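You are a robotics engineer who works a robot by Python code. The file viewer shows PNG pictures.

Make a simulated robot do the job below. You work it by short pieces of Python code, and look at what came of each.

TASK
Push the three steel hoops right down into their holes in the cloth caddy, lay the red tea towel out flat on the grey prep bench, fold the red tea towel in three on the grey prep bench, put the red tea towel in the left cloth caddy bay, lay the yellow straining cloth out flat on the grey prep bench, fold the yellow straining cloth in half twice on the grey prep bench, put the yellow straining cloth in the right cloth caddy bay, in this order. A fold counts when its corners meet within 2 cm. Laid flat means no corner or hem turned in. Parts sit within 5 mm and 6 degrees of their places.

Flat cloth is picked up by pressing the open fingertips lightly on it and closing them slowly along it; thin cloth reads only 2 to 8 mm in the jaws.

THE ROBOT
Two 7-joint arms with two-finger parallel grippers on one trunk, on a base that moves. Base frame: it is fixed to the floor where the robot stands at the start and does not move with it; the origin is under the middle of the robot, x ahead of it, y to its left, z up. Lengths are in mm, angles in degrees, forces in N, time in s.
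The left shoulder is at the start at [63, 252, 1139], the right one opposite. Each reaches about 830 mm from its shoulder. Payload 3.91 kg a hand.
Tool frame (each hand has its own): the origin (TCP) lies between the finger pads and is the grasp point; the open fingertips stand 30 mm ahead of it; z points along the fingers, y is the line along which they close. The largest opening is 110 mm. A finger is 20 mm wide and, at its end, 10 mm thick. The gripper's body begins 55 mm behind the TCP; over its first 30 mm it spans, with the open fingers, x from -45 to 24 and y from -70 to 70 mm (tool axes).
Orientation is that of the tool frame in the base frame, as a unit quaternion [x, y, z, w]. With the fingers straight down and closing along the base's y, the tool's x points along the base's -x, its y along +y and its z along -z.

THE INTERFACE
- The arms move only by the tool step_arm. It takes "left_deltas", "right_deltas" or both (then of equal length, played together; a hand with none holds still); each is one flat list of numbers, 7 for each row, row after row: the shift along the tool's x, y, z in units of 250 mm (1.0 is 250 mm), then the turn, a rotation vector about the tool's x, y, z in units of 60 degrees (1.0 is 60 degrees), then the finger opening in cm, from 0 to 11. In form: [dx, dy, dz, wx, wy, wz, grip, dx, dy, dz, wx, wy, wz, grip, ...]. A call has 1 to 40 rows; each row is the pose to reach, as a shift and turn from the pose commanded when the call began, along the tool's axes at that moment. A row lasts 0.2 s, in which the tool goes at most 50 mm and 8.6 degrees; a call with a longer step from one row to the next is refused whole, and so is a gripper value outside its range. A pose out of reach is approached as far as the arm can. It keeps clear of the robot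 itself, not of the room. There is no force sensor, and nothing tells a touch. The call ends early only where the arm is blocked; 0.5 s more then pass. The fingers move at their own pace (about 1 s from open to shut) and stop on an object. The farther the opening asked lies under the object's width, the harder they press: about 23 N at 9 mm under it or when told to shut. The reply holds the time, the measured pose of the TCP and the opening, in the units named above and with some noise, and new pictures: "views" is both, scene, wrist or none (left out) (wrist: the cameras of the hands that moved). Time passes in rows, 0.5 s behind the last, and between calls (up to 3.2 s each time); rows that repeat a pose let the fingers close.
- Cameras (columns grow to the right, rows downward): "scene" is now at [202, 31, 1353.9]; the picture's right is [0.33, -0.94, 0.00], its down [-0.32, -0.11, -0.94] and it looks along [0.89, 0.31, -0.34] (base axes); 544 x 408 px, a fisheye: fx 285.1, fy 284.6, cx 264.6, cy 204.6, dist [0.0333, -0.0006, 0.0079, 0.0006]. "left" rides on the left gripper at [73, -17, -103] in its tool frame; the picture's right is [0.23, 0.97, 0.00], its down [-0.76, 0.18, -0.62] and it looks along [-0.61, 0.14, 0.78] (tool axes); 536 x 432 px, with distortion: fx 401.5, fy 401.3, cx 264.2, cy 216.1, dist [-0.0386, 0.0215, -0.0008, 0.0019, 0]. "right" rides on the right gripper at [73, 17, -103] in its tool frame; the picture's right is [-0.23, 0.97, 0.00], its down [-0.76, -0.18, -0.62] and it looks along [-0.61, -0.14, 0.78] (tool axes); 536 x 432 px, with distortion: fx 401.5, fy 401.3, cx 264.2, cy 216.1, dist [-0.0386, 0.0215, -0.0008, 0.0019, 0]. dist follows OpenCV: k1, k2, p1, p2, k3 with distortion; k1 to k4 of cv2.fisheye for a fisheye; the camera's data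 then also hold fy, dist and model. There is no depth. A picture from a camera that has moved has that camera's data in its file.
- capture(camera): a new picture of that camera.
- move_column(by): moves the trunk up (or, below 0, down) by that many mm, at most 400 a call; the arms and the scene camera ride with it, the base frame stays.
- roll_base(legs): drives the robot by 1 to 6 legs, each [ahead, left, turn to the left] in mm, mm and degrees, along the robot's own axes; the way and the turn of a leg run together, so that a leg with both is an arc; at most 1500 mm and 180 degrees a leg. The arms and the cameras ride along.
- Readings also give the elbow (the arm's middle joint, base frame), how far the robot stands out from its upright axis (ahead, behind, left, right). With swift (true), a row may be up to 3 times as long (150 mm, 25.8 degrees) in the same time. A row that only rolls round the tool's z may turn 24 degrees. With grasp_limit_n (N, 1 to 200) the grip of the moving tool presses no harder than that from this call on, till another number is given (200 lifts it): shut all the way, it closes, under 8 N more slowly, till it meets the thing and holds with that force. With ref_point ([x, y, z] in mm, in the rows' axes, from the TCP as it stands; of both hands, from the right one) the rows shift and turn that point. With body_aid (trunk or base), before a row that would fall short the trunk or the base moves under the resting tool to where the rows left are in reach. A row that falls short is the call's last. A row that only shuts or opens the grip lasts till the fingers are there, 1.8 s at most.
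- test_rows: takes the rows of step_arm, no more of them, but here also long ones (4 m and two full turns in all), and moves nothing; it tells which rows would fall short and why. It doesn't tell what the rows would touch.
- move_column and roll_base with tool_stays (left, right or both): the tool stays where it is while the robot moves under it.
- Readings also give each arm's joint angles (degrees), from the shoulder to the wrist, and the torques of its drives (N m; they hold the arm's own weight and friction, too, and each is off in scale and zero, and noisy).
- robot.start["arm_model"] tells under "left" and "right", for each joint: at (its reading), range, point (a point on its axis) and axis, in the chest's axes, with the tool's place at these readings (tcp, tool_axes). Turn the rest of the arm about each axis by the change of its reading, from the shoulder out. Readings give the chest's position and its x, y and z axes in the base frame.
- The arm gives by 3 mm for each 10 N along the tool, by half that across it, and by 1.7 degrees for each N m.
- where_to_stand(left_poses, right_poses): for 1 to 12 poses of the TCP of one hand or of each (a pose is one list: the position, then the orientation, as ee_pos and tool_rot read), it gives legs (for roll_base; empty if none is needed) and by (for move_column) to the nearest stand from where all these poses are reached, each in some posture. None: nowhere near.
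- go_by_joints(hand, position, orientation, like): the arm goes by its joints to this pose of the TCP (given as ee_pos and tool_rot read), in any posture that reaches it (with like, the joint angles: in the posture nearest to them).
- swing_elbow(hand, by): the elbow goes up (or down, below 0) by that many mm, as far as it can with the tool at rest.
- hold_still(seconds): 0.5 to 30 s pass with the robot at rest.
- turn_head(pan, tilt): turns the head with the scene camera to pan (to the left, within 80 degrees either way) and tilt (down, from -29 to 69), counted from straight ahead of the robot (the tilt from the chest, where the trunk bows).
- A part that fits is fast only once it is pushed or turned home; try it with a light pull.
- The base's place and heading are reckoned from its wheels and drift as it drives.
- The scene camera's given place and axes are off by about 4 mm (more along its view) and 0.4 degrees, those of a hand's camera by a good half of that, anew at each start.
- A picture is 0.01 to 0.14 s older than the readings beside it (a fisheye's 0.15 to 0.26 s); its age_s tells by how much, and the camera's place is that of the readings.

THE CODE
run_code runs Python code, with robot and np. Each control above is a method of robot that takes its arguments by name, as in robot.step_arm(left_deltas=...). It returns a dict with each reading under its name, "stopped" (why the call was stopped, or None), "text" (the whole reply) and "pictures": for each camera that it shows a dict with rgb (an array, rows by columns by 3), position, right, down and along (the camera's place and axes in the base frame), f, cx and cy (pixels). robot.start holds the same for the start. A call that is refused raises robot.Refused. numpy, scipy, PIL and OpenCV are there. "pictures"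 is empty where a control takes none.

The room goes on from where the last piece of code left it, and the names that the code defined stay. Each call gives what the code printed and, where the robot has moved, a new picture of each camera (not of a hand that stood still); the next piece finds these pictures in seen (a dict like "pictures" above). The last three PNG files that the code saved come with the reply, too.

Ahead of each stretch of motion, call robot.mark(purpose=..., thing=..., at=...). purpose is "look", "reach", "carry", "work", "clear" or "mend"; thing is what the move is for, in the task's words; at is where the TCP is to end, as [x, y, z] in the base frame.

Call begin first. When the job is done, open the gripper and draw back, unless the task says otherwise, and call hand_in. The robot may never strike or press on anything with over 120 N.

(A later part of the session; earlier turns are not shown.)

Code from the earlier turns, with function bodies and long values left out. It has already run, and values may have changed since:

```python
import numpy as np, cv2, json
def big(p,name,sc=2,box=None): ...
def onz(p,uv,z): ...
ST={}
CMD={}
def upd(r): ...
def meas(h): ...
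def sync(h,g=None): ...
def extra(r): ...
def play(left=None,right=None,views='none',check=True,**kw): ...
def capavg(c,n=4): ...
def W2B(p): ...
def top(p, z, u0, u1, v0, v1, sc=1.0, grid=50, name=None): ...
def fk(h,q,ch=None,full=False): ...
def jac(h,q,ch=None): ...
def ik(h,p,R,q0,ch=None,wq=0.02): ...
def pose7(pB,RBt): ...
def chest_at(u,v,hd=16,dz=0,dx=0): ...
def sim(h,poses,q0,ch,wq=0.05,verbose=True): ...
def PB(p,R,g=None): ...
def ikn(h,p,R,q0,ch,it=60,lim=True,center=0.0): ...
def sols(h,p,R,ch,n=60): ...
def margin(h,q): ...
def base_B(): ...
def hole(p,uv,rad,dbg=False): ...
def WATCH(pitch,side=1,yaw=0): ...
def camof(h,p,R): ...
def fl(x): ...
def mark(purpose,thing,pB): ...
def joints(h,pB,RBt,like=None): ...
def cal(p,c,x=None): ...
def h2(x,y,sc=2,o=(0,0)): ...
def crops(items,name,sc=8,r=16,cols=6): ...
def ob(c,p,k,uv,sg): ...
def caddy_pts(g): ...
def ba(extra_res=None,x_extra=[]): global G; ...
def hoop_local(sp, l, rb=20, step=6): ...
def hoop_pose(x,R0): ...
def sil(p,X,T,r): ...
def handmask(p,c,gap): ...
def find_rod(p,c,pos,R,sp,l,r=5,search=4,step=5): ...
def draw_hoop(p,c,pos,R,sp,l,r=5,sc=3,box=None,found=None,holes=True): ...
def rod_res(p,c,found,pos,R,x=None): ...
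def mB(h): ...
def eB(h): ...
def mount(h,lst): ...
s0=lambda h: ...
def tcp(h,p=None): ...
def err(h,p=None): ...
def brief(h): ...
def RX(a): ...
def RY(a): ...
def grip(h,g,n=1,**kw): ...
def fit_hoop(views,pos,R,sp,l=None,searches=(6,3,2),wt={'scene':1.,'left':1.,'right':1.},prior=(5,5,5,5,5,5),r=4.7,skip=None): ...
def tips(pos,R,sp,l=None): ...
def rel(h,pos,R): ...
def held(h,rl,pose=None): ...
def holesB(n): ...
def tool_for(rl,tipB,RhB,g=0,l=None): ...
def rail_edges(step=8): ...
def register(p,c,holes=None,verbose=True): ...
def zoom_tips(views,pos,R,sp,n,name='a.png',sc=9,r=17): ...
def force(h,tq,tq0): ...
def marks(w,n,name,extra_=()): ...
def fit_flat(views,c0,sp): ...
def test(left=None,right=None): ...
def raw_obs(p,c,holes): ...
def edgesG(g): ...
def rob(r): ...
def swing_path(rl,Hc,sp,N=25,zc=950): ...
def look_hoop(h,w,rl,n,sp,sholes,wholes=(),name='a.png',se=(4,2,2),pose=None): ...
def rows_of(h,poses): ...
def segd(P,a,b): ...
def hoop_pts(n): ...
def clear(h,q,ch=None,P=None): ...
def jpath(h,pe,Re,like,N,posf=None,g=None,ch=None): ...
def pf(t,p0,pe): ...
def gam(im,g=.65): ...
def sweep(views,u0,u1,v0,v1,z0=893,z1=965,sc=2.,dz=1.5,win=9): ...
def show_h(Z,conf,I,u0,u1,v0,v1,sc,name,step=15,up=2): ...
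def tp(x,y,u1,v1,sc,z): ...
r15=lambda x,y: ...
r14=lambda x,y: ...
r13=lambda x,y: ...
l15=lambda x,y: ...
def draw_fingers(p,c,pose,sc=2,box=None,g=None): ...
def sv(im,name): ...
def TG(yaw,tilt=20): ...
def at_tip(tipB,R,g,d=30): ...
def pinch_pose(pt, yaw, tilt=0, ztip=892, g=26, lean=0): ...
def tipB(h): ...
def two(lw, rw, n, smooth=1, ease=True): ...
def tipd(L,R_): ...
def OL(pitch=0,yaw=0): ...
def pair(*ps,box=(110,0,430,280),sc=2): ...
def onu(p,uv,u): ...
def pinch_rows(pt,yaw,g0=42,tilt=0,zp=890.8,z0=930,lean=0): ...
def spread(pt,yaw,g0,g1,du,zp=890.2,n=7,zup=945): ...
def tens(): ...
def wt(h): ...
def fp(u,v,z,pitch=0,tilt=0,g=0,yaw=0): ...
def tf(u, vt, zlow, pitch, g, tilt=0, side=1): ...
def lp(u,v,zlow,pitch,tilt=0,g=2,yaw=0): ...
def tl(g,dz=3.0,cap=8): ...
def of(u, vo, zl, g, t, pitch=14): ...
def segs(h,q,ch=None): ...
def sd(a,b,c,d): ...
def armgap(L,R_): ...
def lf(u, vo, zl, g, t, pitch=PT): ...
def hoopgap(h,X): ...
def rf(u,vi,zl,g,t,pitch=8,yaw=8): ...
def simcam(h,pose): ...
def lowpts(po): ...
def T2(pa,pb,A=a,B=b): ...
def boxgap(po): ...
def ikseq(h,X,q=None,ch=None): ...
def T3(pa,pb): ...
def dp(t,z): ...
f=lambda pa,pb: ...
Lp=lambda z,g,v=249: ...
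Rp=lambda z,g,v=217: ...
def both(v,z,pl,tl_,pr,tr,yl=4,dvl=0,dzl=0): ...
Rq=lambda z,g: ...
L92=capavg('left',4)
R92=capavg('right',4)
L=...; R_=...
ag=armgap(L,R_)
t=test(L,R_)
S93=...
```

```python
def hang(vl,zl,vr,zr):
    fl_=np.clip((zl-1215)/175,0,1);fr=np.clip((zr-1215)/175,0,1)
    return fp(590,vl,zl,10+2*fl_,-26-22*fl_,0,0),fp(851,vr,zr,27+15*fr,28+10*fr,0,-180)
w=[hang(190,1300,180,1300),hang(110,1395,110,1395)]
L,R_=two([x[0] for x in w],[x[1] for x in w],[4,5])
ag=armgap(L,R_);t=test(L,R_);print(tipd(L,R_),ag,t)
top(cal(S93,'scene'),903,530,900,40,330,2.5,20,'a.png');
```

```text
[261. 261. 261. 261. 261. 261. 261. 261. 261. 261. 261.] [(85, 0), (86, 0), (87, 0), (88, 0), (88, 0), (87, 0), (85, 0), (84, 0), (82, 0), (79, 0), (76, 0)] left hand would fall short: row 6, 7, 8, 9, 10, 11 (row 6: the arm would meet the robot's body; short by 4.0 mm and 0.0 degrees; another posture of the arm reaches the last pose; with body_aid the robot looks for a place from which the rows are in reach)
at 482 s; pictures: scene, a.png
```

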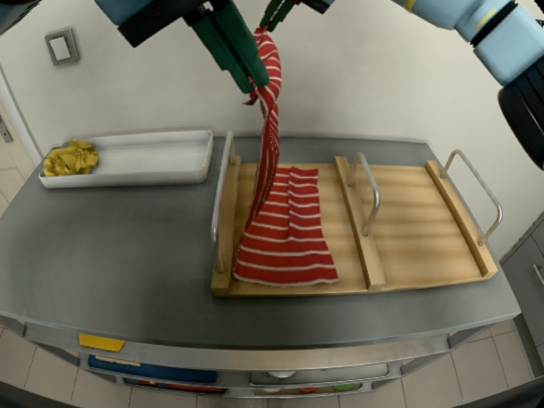

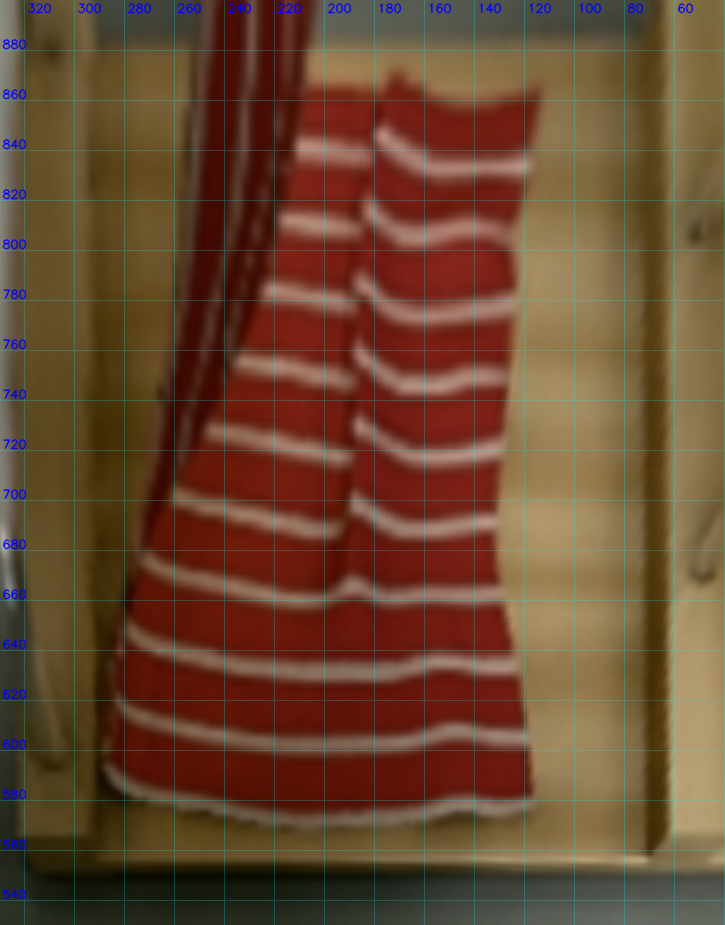

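```python
for pl,tl_ in((8,-30),(4,-26),(4,-36),(10,-24)):
    L,R_=two([fp(590,130,1285,pl,tl_,0,0)],[fp(851,130,1285,30,28,0,-180)],[5])
    print(pl,tl_,min(a for a,b in armgap(L,R_)),test(L,R_)[:200])
print(W2B(ST['left_elbow']).round(),W2B(S93['position']).round(),ST['trunk travel left (down, up)'])
```

```text
8 -30 58 every row is in reach
4 -26 48 every row is in reach
4 -36 65 every row is in reach
10 -24 50 every row is in reach
[ 516.  603. 1254.] [ 353.  235. 1319.] [-405.0, 110.0]
at 482 s; pictures: scene
```

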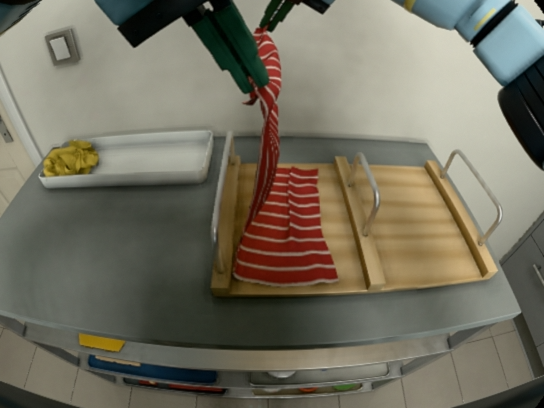

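```python
L,R_=two([fp(590,135,1288,8,-30,0,0)],[fp(851,135,1288,30,28,0,-180)],[5])
mark('mend','red tea towel',W2B(L[-1][0])+[0,0,105])
r=play(L,R_)
p0={h:meas(h)[0] for h in('left','right')}
r=upd(robot.move_column(by=105));print(extra(r),r['stopped'])
for h in('left','right'): sync(h);print(tipB(h),CMD[h][0]-p0[h],ST[h+'_finger_gap'])
L94=capavg('left',3);R94=capavg('right',3);S94=capavg('scene',3)
big(gam(S94['rgb'],.7),'a.png',3,box=(170,0,450,340));big(gam(R94['rgb'],.9),'b.png',2)
```

```text
['right hand out of reach, approached as far as the arm can: row 1'] None
[ 592.5   134.56 1366.13] [ 1.5  1.2 77.8] 2.5
[ 854.24  135.14 1366.22] [ 3.3 -1.  80.2] 2.4
at 486 s; pictures: scene, right, left, a.png, b.png
```

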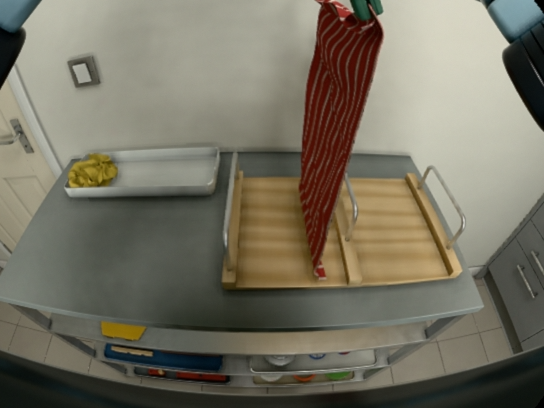

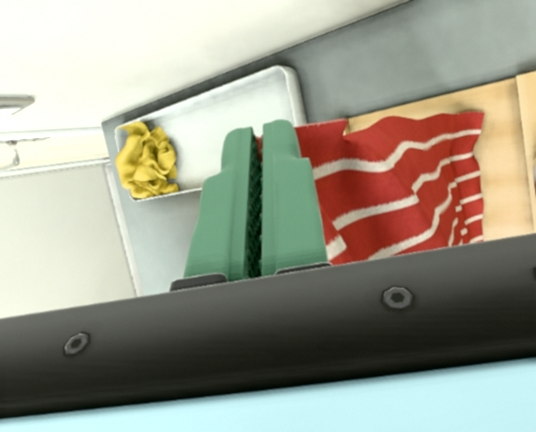

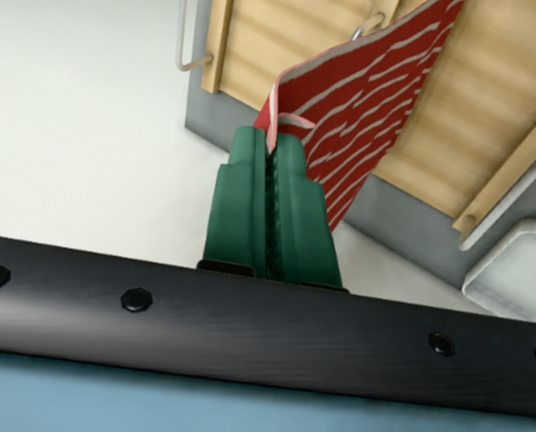

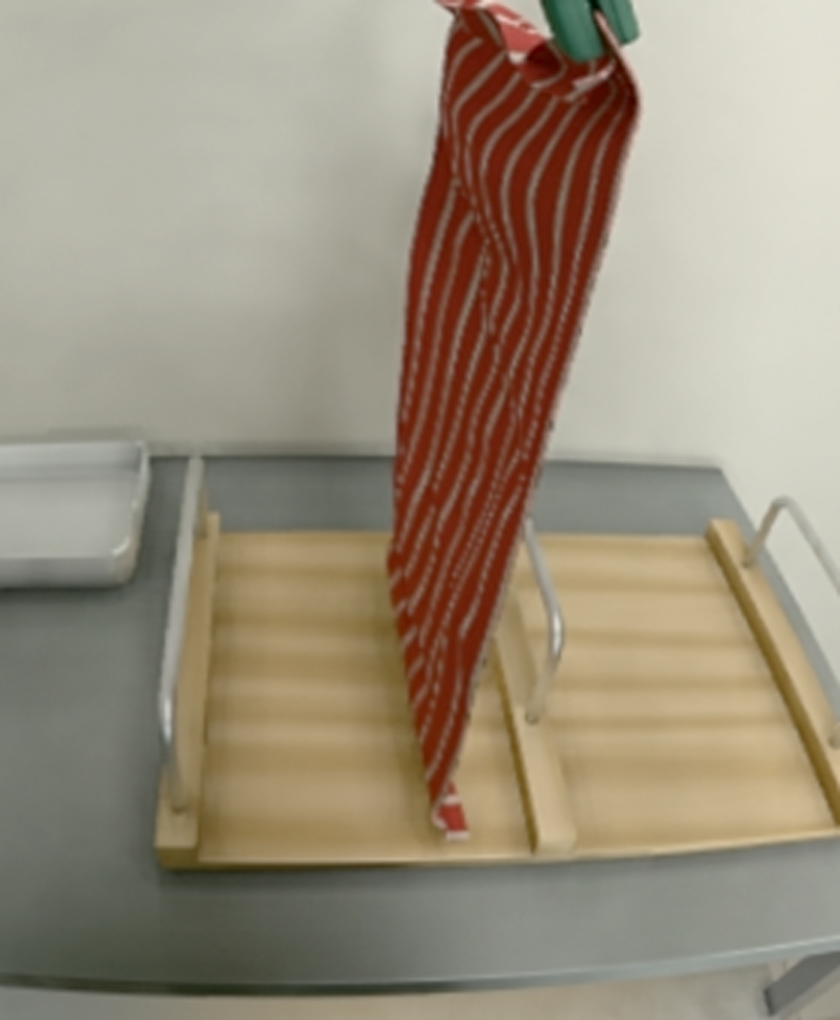

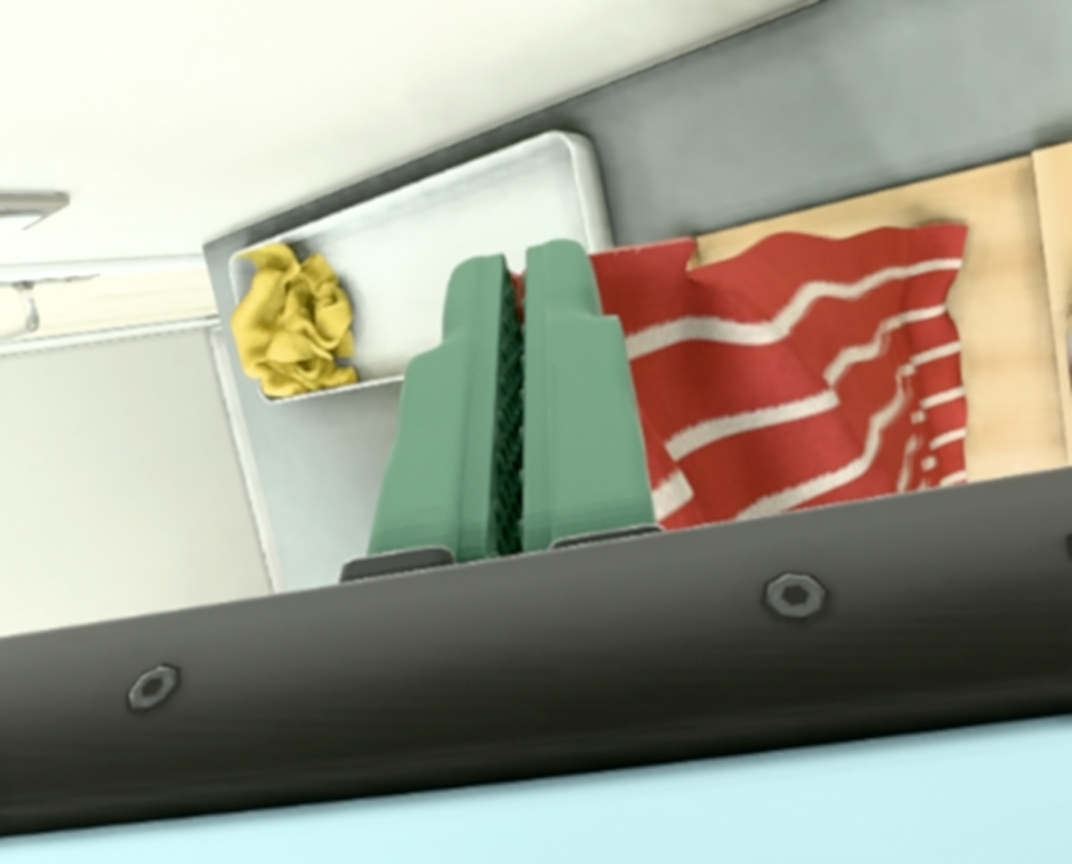

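```python
print(W2B(ST['chest position']).round(),ST['trunk travel left (down, up)'],W2B(onz(cal(R94,'right'),(484,114),903)).round(),W2B(onz(cal(S94,'scene'),(170+468/3,838/3),903)).round())
L,R_=two([fp(590,130,1396,8,-32,0,0),fp(590,104,1398,8,-32,0,0)],[fp(851,130,1396,37,28,0,-180),fp(851,104,1398,38,28,0,-180)],[2,3])
ag=armgap(L,R_);t=test(L,R_);print(ag,t)
```

```text
[ 170.  236. 1236.] [-485.0, 29.0] [852. 112. 903.] [570. 113. 903.]
[(32, 0), (36, 0), (38, 0), (36, 0), (36, 0), (35, 0), (34, 0)] every row is in reach
at 486 s; pictures: scene
```

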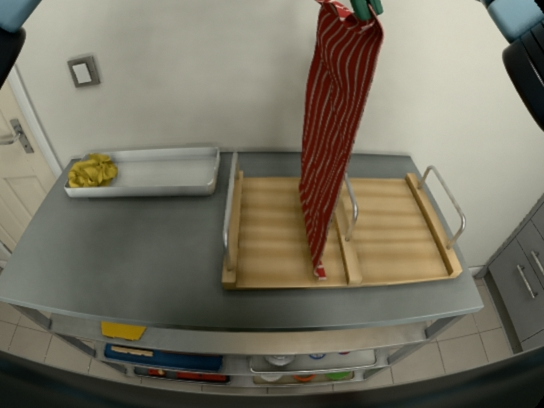

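```python
mark('mend','red tea towel',W2B(L[-1][0]))
r=play(L,R_)
L95=capavg('left',3);R95=capavg('right',3);S95=capavg('scene',3)
big(gam(S95['rgb'],.7),'a.png',5,box=(270,150,400,300));big(gam(R95['rgb'],.9),'b.png',2)
print(ST['left_finger_gap'],ST['right_finger_gap'])
```

```text
2.5 2.4
at 490 s; pictures: scene, right, left, a.png, b.png
```

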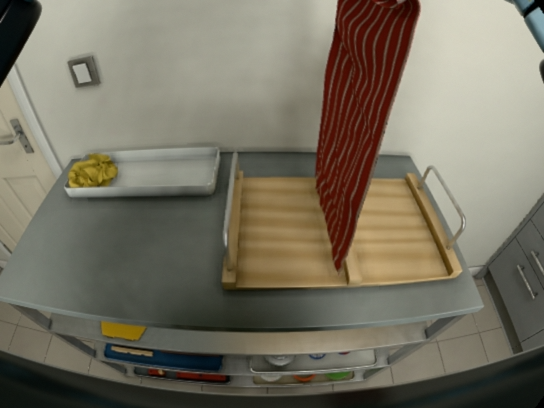

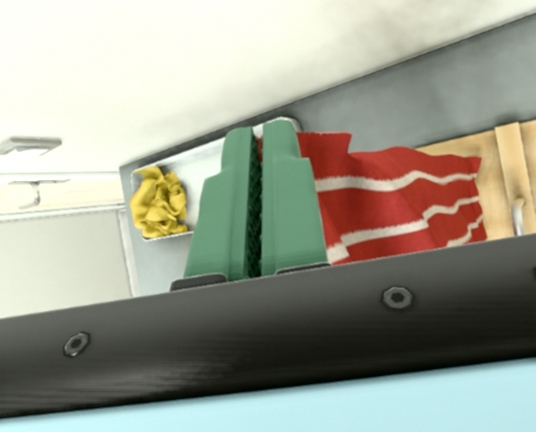

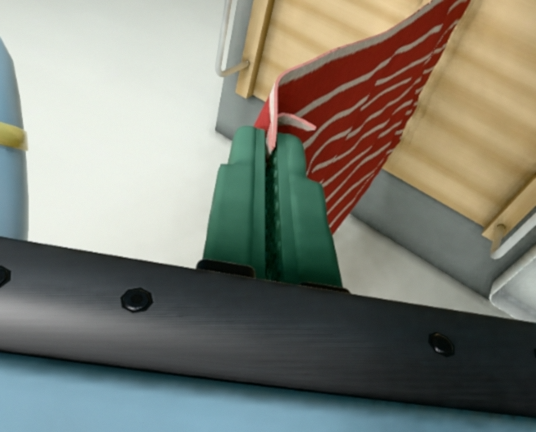

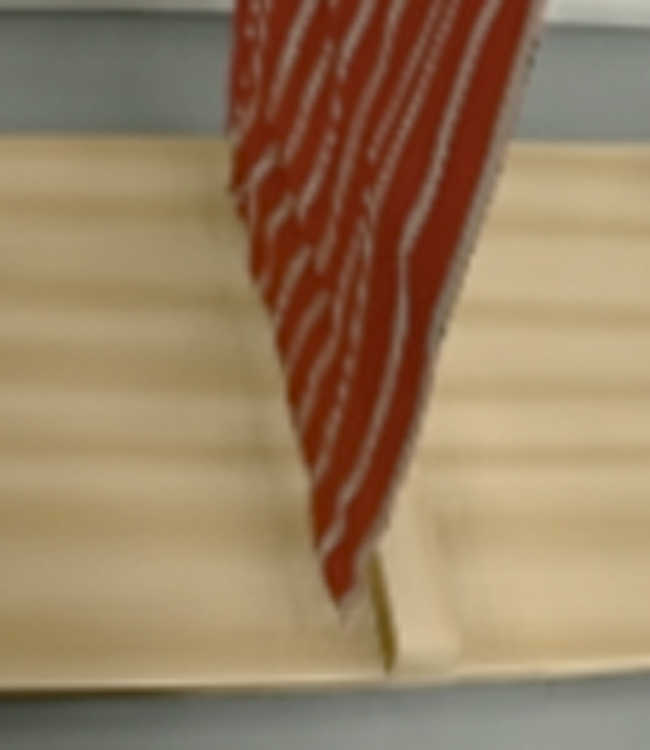

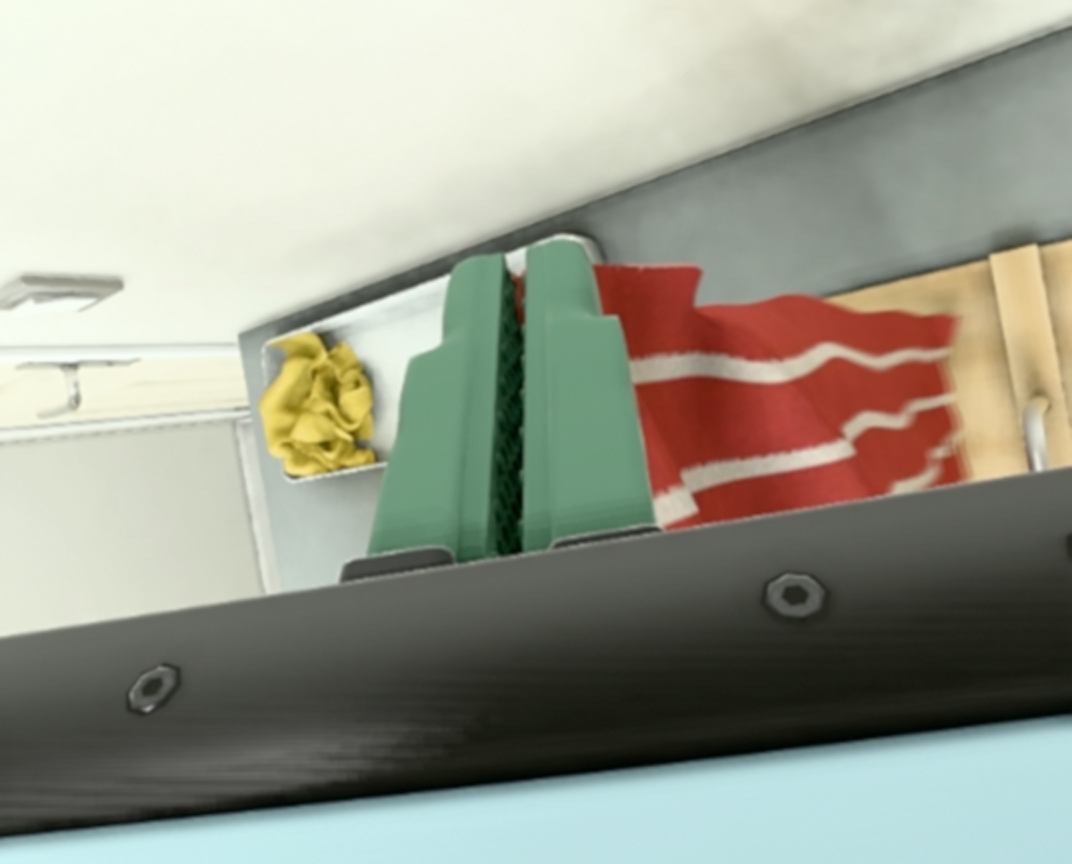

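```python
S95=capavg('scene',3);R95=capavg('right',3)
s=cal(S95,'scene');rr=cal(R95,'right')
def corner_low(p,box):
    im=p['rgb'].astype(int);m=(im[...,0]>im[...,1]*1.6)&(im[...,0]>50);ys,xs=np.nonzero(m[box[1]:box[3],box[0]:box[2]]);i=np.argmax(ys);return xs[i]+box[0],ys[i]+box[1]
c=corner_low(S95,(300,230,380,300));print(c)
for z in(903,912,920): print(z,W2B(onz(s,c,z)).round(),W2B(onz(s,(316.4,188.4),z)).round(),W2B(onz(rr,(478,158),z)).round())
big(gam(S95['rgb'],.7),'a.png',5,box=(270,150,400,300));big(R95['rgb'],'b.png',5,box=(380,110,536,260))
```

```text
(np.int64(337), np.int64(270))
903 [591.  87. 903.] [837. 100. 903.] [852. 100. 903.]
912 [586.  89. 912.] [827. 102. 912.] [852.  98. 912.]
920 [581.  92. 920.] [819. 104. 920.] [852.  97. 920.]
at 490 s; pictures: a.png, b.png
```

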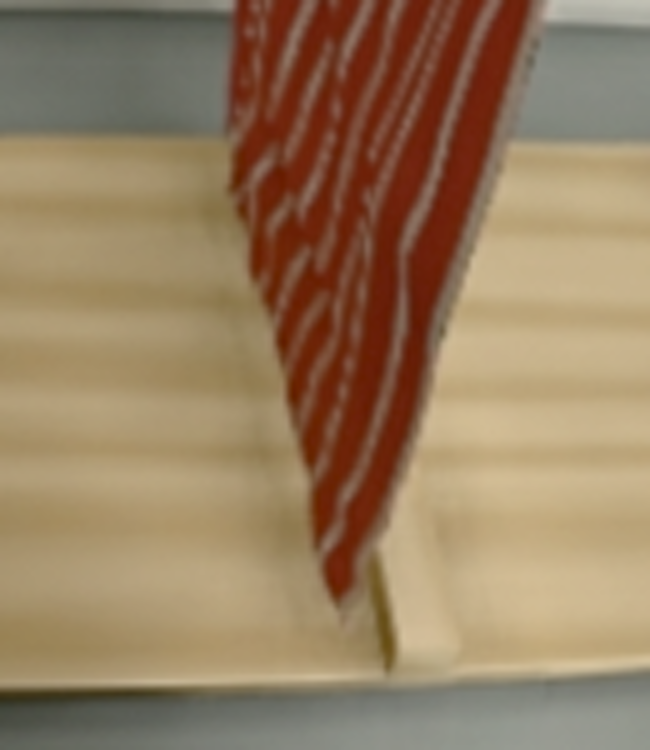

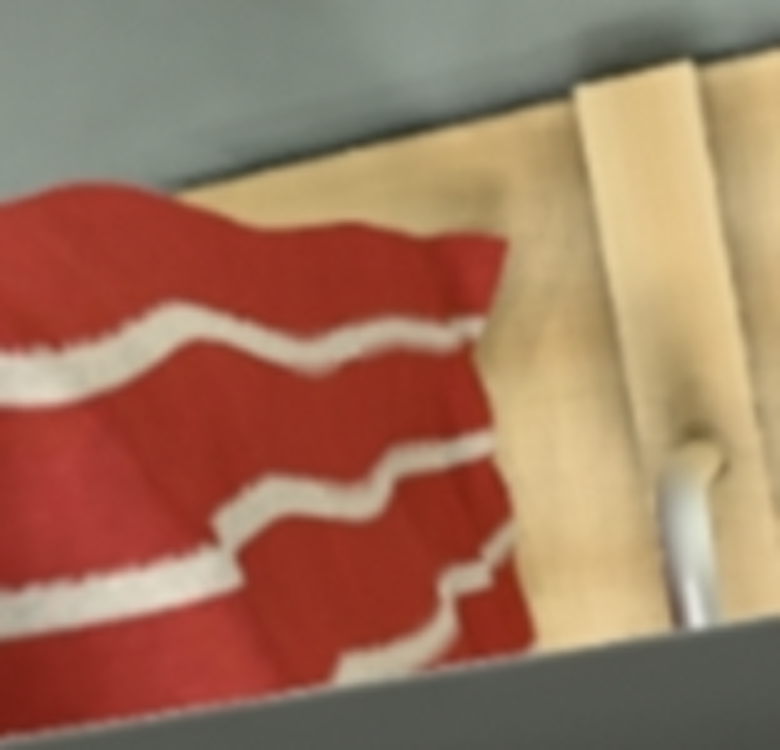

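```python
def hh(vl,zl,vr,zr,pr,tl_=-31,tr=28,pl=8): return fp(590,vl,zl,pl,tl_,0,0),fp(853,vr,zr,pr,tr,0,-180)
w=[hh(98,1390,90,1394,38),hh(104,1378,96,1384,38),hh(148,1338,140,1344,35),hh(192,1294,184,1300,32)]
L,R_=two([x[0] for x in w],[x[1] for x in w],[2,2,3,3])
ag=armgap(L,R_);t=test(L,R_);print(ag,t)
if 'every' in t and min(a for a,b in ag)>10:
    mark('mend','red tea towel',W2B(L[-1][0]))
    r=play(L,R_)
    R96=capavg('right',3);S96=capavg('scene',3)
    big(gam(S96['rgb'],.7),'a.png',5,box=(220,130,400,300));big(gam(R96['rgb'],.9),'b.png',2)
    top(cal(S96,'scene'),903,530,900,40,330,2.5,20,'c.png');
```

```text
[(34, 0), (36, 0), (37, 0), (39, 0), (41, 0), (46, 0), (50, 0), (55, 0), (60, 0), (64, 0), (67, 0), (69, 0)] every row is in reach
at 493 s; pictures: scene, right, left, a.png, b.png, c.png
```

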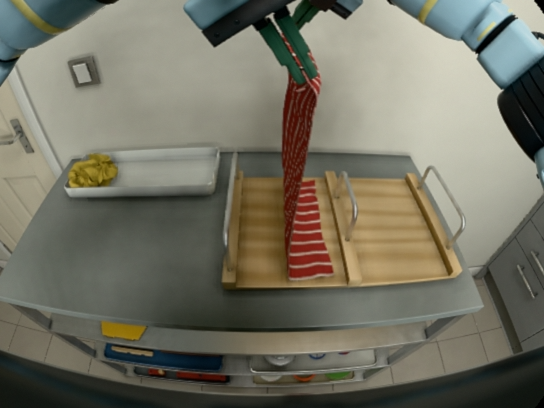

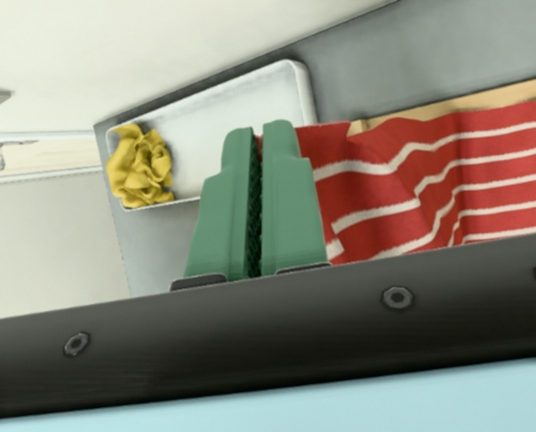

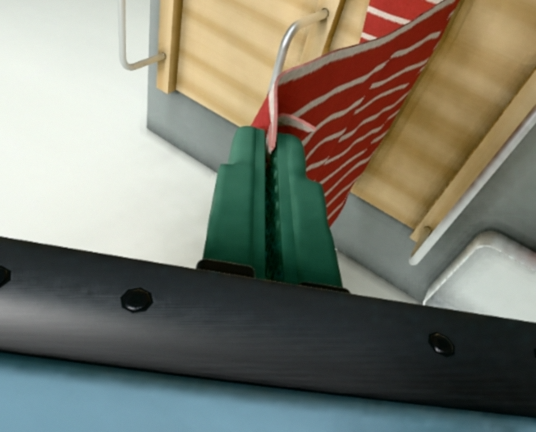

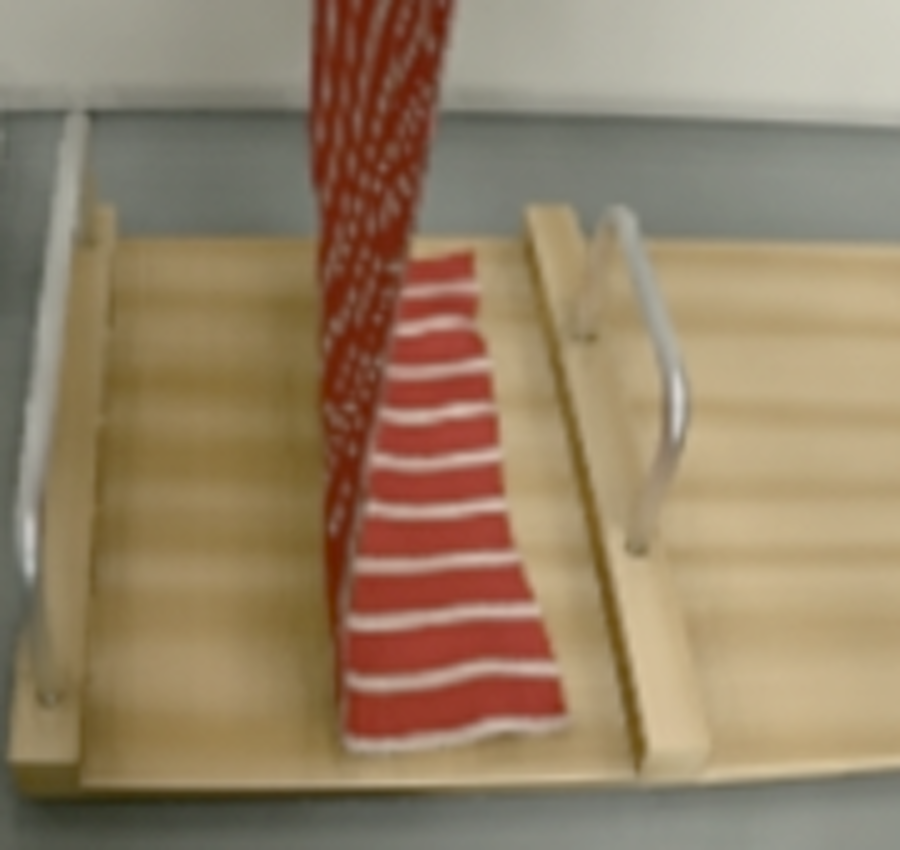

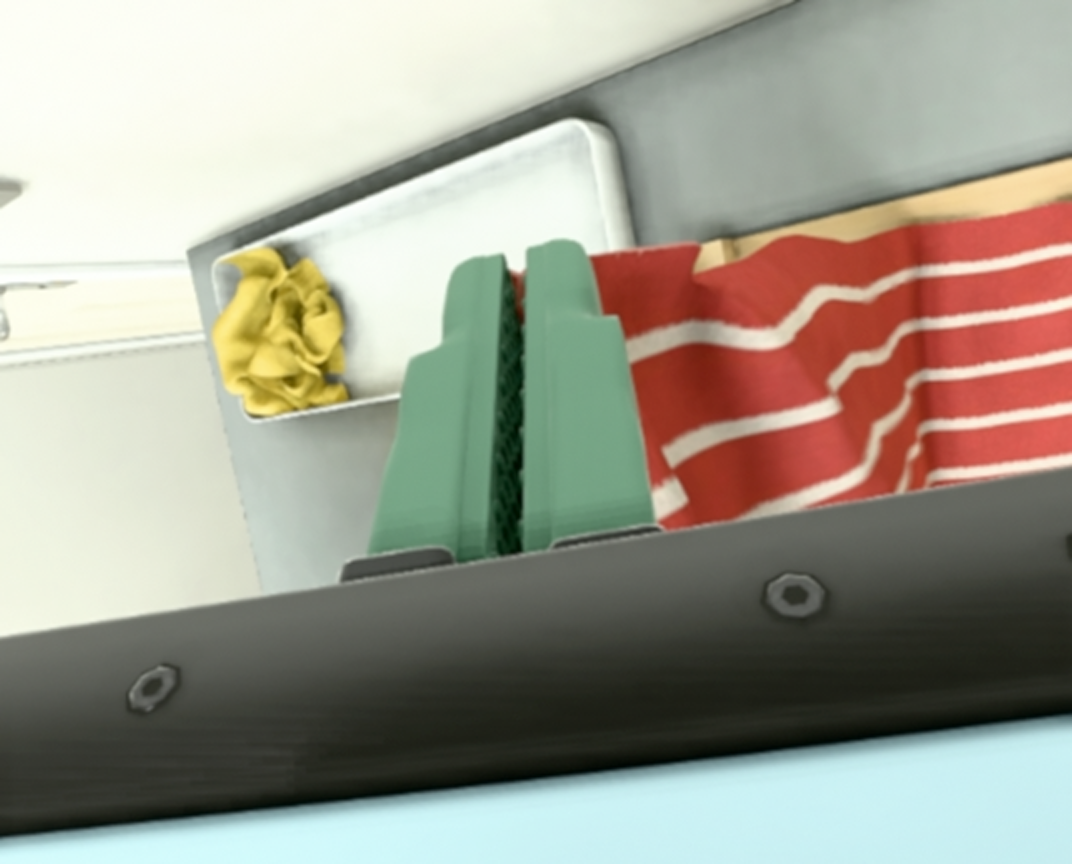

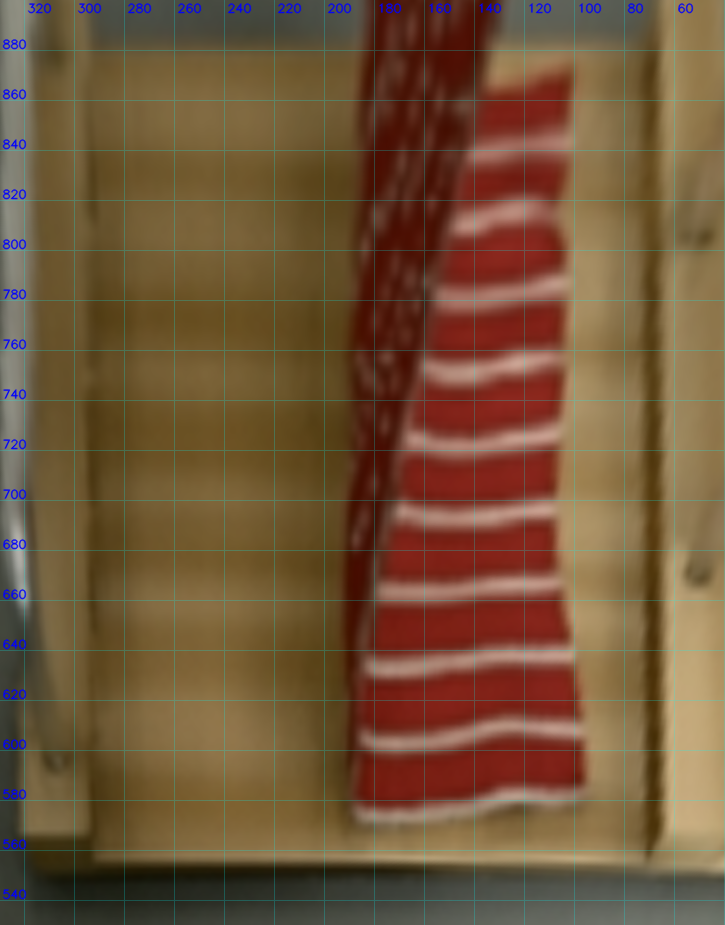

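```python
w=[hh(140,1346,134,1350,36),hh(94,1393,82,1399,39),hh(90,1394,74,1400,39),hh(90,1378,75,1382,38),hh(134,1334,119,1338,35),hh(180,1288,165,1292,32)]
L,R_=two([x[0] for x in w],[x[1] for x in w],[3,3,2,3,3,3])
ag=armgap(L,R_);t=test(L,R_);print(ag,t)
if 'every' in t and min(a for a,b in ag)>10:
    mark('mend','red tea towel',W2B(L[-1][0]))
    r=play(L,R_)
    R97=capavg('right',3);S97=capavg('scene',3)
    big(gam(S97['rgb'],.7),'a.png',5,box=(220,130,400,300))
    top(cal(S97,'scene'),903,530,900,40,330,2.5,20,'c.png');
```

```text
[(66, 0), (62, 0), (57, 0), (51, 0), (47, 0), (43, 0), (40, 0), (40, 0), (41, 0), (42, 0), (43, 0), (45, 0), (50, 0), (55, 0), (60, 0), (65, 0), (69, 0), (72, 0), (74, 0)] every row is in reach
at 499 s; pictures: scene, right, left, a.png, c.png
```

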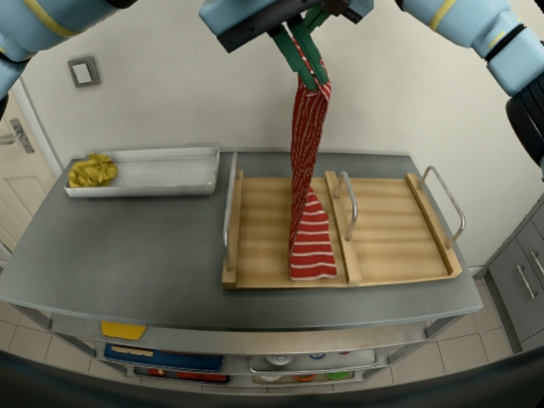

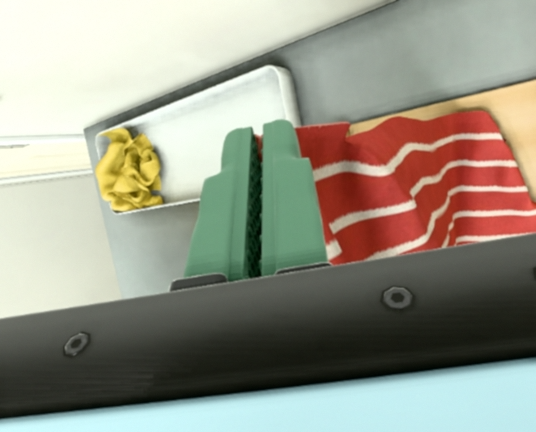

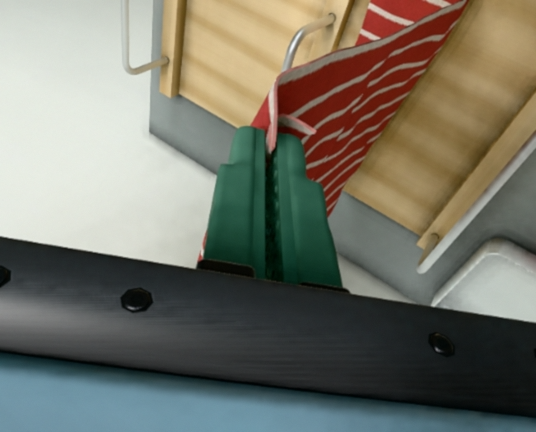

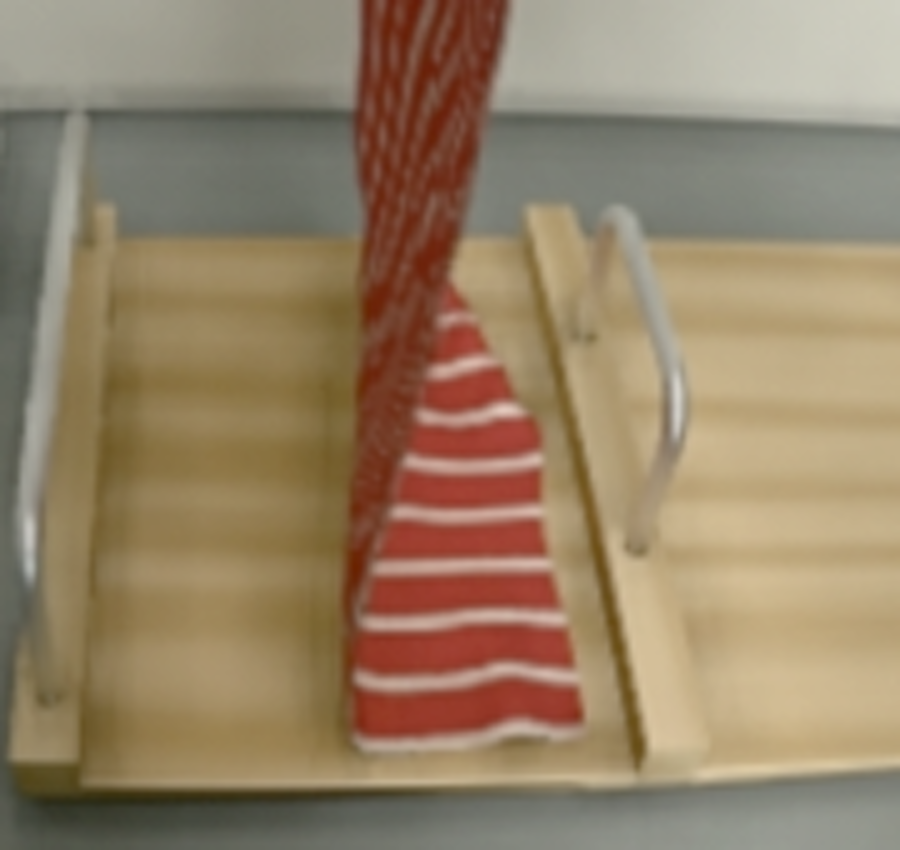

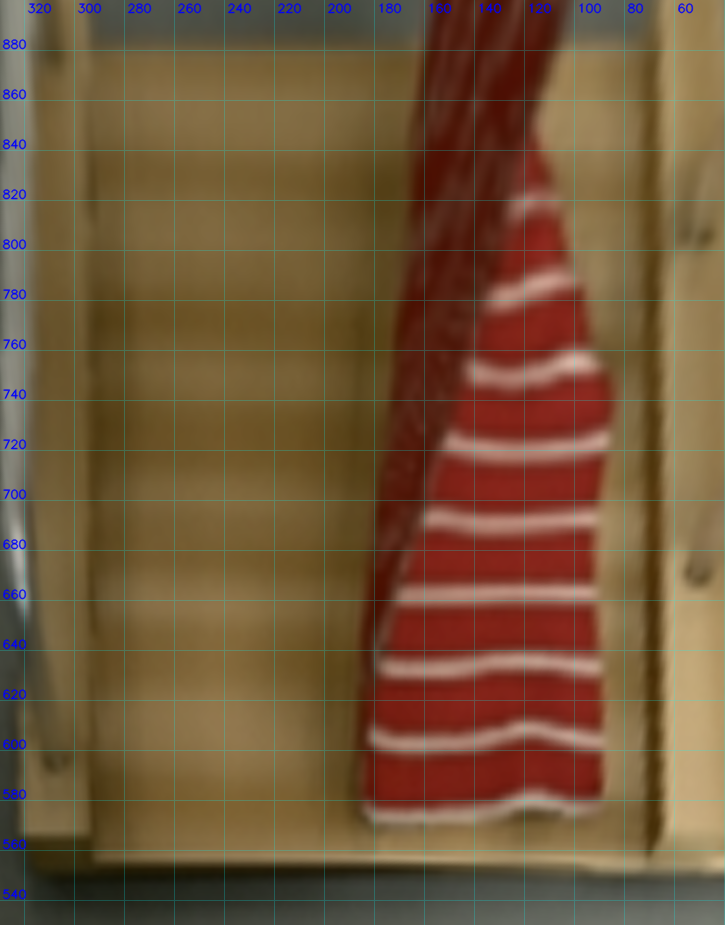

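```python
w=[hh(140,1346,138,1350,36),hh(102,1396,104,1404,39),hh(96,1400,96,1408,40)]
L,R_=two([x[0] for x in w],[x[1] for x in w],[3,3,2])
ag=armgap(L,R_);t=test(L,R_);print(ag,t)
if 'every' in t and min(a for a,b in ag)>10:
    mark('mend','red tea towel',W2B(L[-1][0]))
    r=play(L,R_)
    R98=capavg('right',3);S98=capavg('scene',3)
    big(gam(S98['rgb'],.7),'a.png',6,box=(280,150,400,300));big(R98['rgb'],'b.png',5,box=(380,110,536,260))
```

```text
[(70, 0), (65, 0), (56, 0), (48, 0), (41, 0), (34, 0), (29, 0), (27, 0), (27, 0), (27, 0)] every row is in reach
at 503 s; pictures: scene, right, left, a.png, b.png
```

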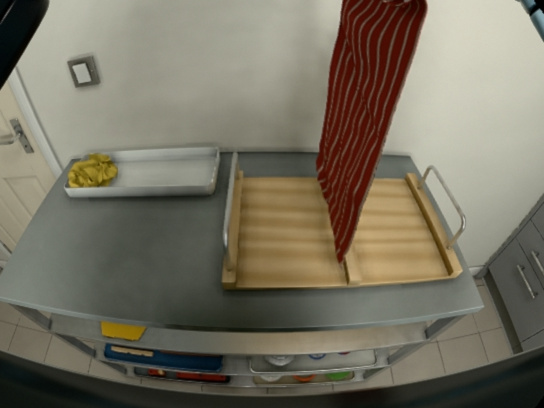

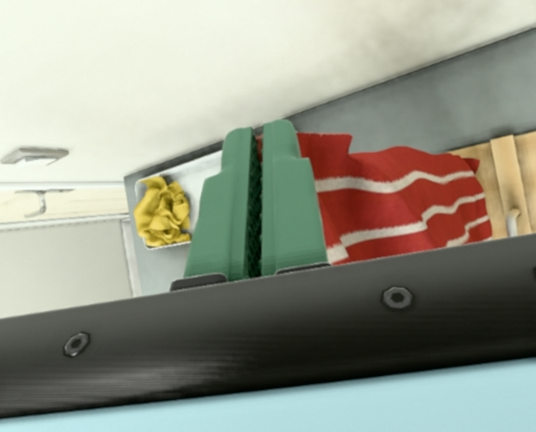

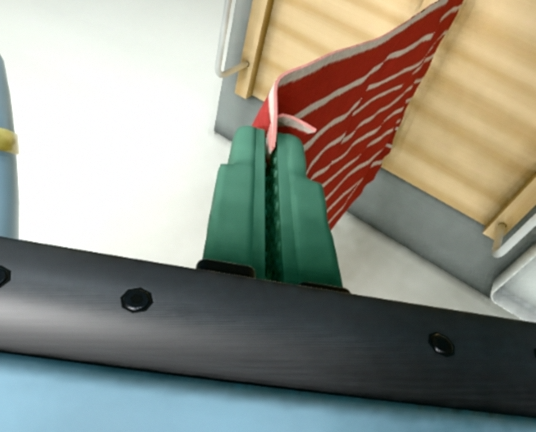

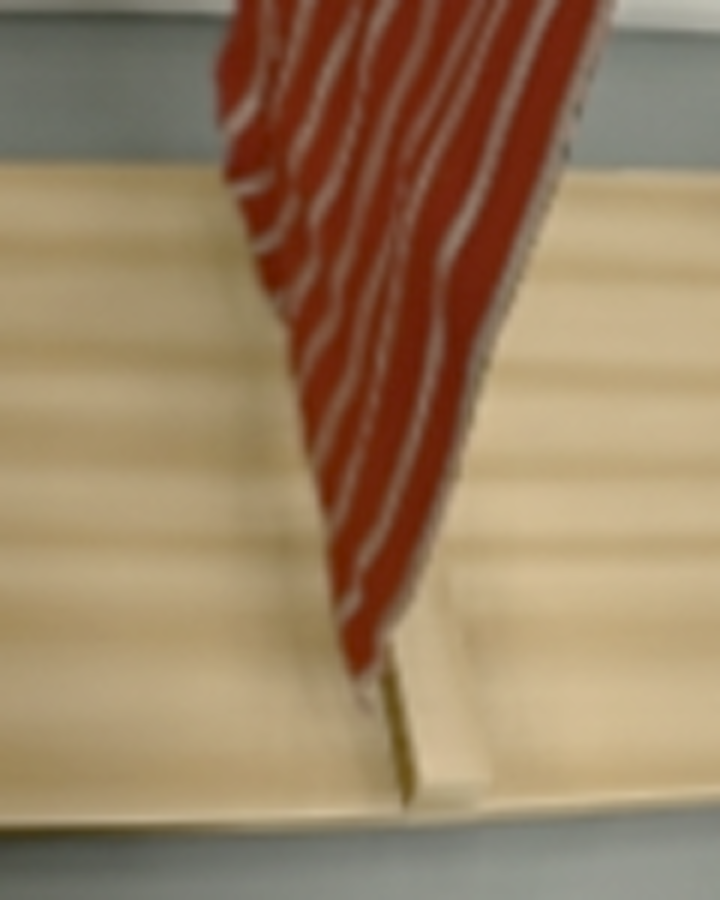

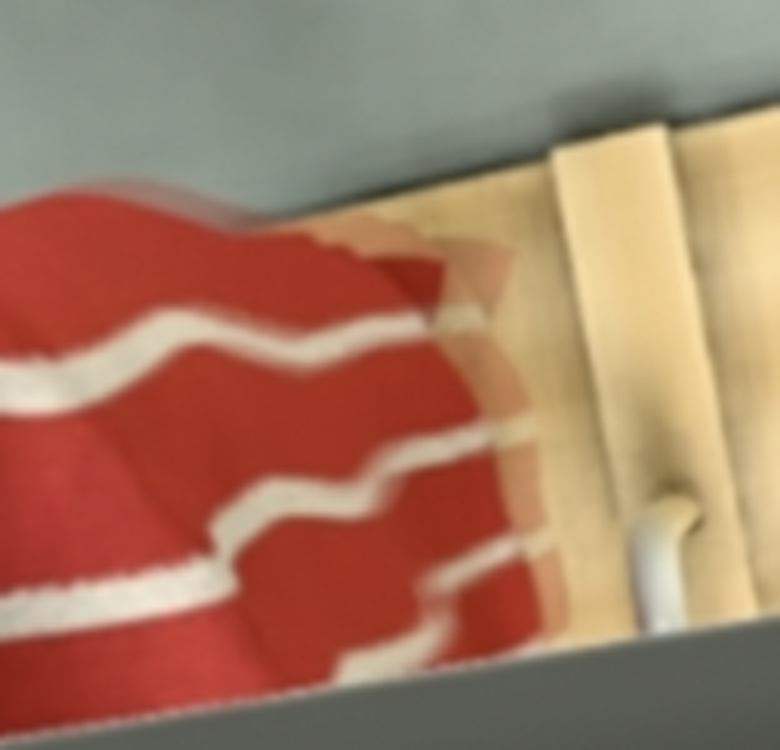

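```python
R98=capavg('right',3);S98=capavg('scene',3)
sv(np.hstack([cv2.resize(gam(x['rgb'],.7)[150:300,280:400],None,fx=5,fy=5,interpolation=cv2.INTER_CUBIC) for x in(S95,S98)]),'a.png')
sv(np.hstack([cv2.resize(x['rgb'][110:260,380:536],None,fx=4,fy=4,interpolation=cv2.INTER_CUBIC) for x in(R95,R98)]),'b.png')
```

```text
at 503 s; pictures: a.png, b.png
```

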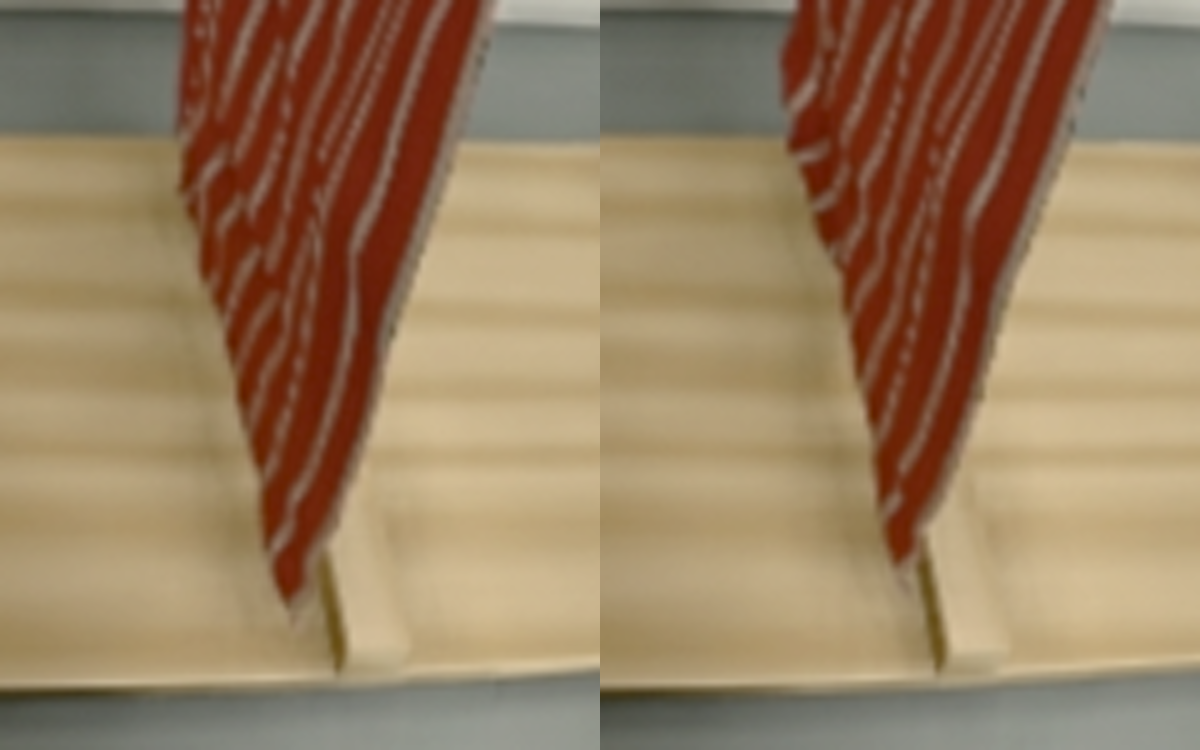

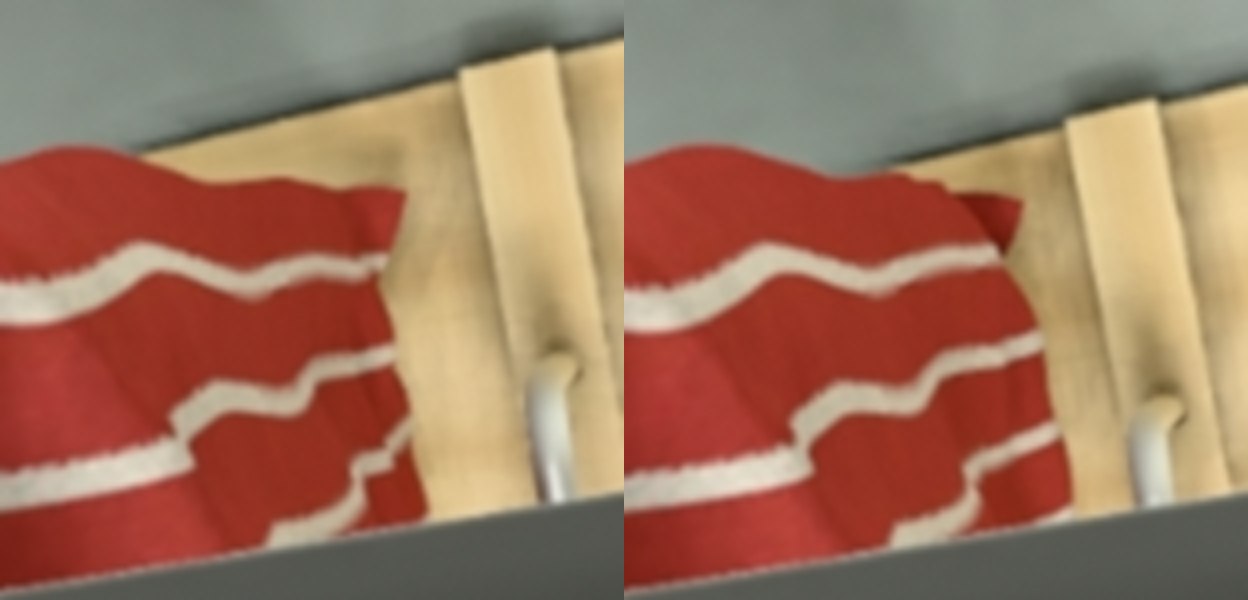

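```python
w=[hh(94,1388,89,1396,39),hh(104,1378,101,1387,38),hh(128,1356,127,1365,37),hh(172,1310,170,1318,33)]
L,R_=two([x[0] for x in w],[x[1] for x in w],[2,2,3,4])
ag=armgap(L,R_);t=test(L,R_);print(ag,t)
if 'every' in t and min(a for a,b in ag)>10:
    mark('mend','red tea towel',W2B(L[-1][0]))
    r=play(L,R_)
    R99=capavg('right',3);S99=capavg('scene',3)
    big(gam(S99['rgb'],.7),'a.png',5,box=(220,130,400,300));big(R99['rgb'],'b.png',4,box=(340,70,536,260))
    top(cal(S99,'scene'),903,530,900,40,330,2.5,20,'c.png');
```

```text
[(29, 0), (31, 0), (33, 0), (35, 0), (36, 0), (38, 0), (40, 0), (43, 0), (47, 0), (51, 0), (54, 0), (57, 0), (59, 0)] every row is in reach
at 506 s; pictures: scene, right, left, a.png, b.png, c.png
```

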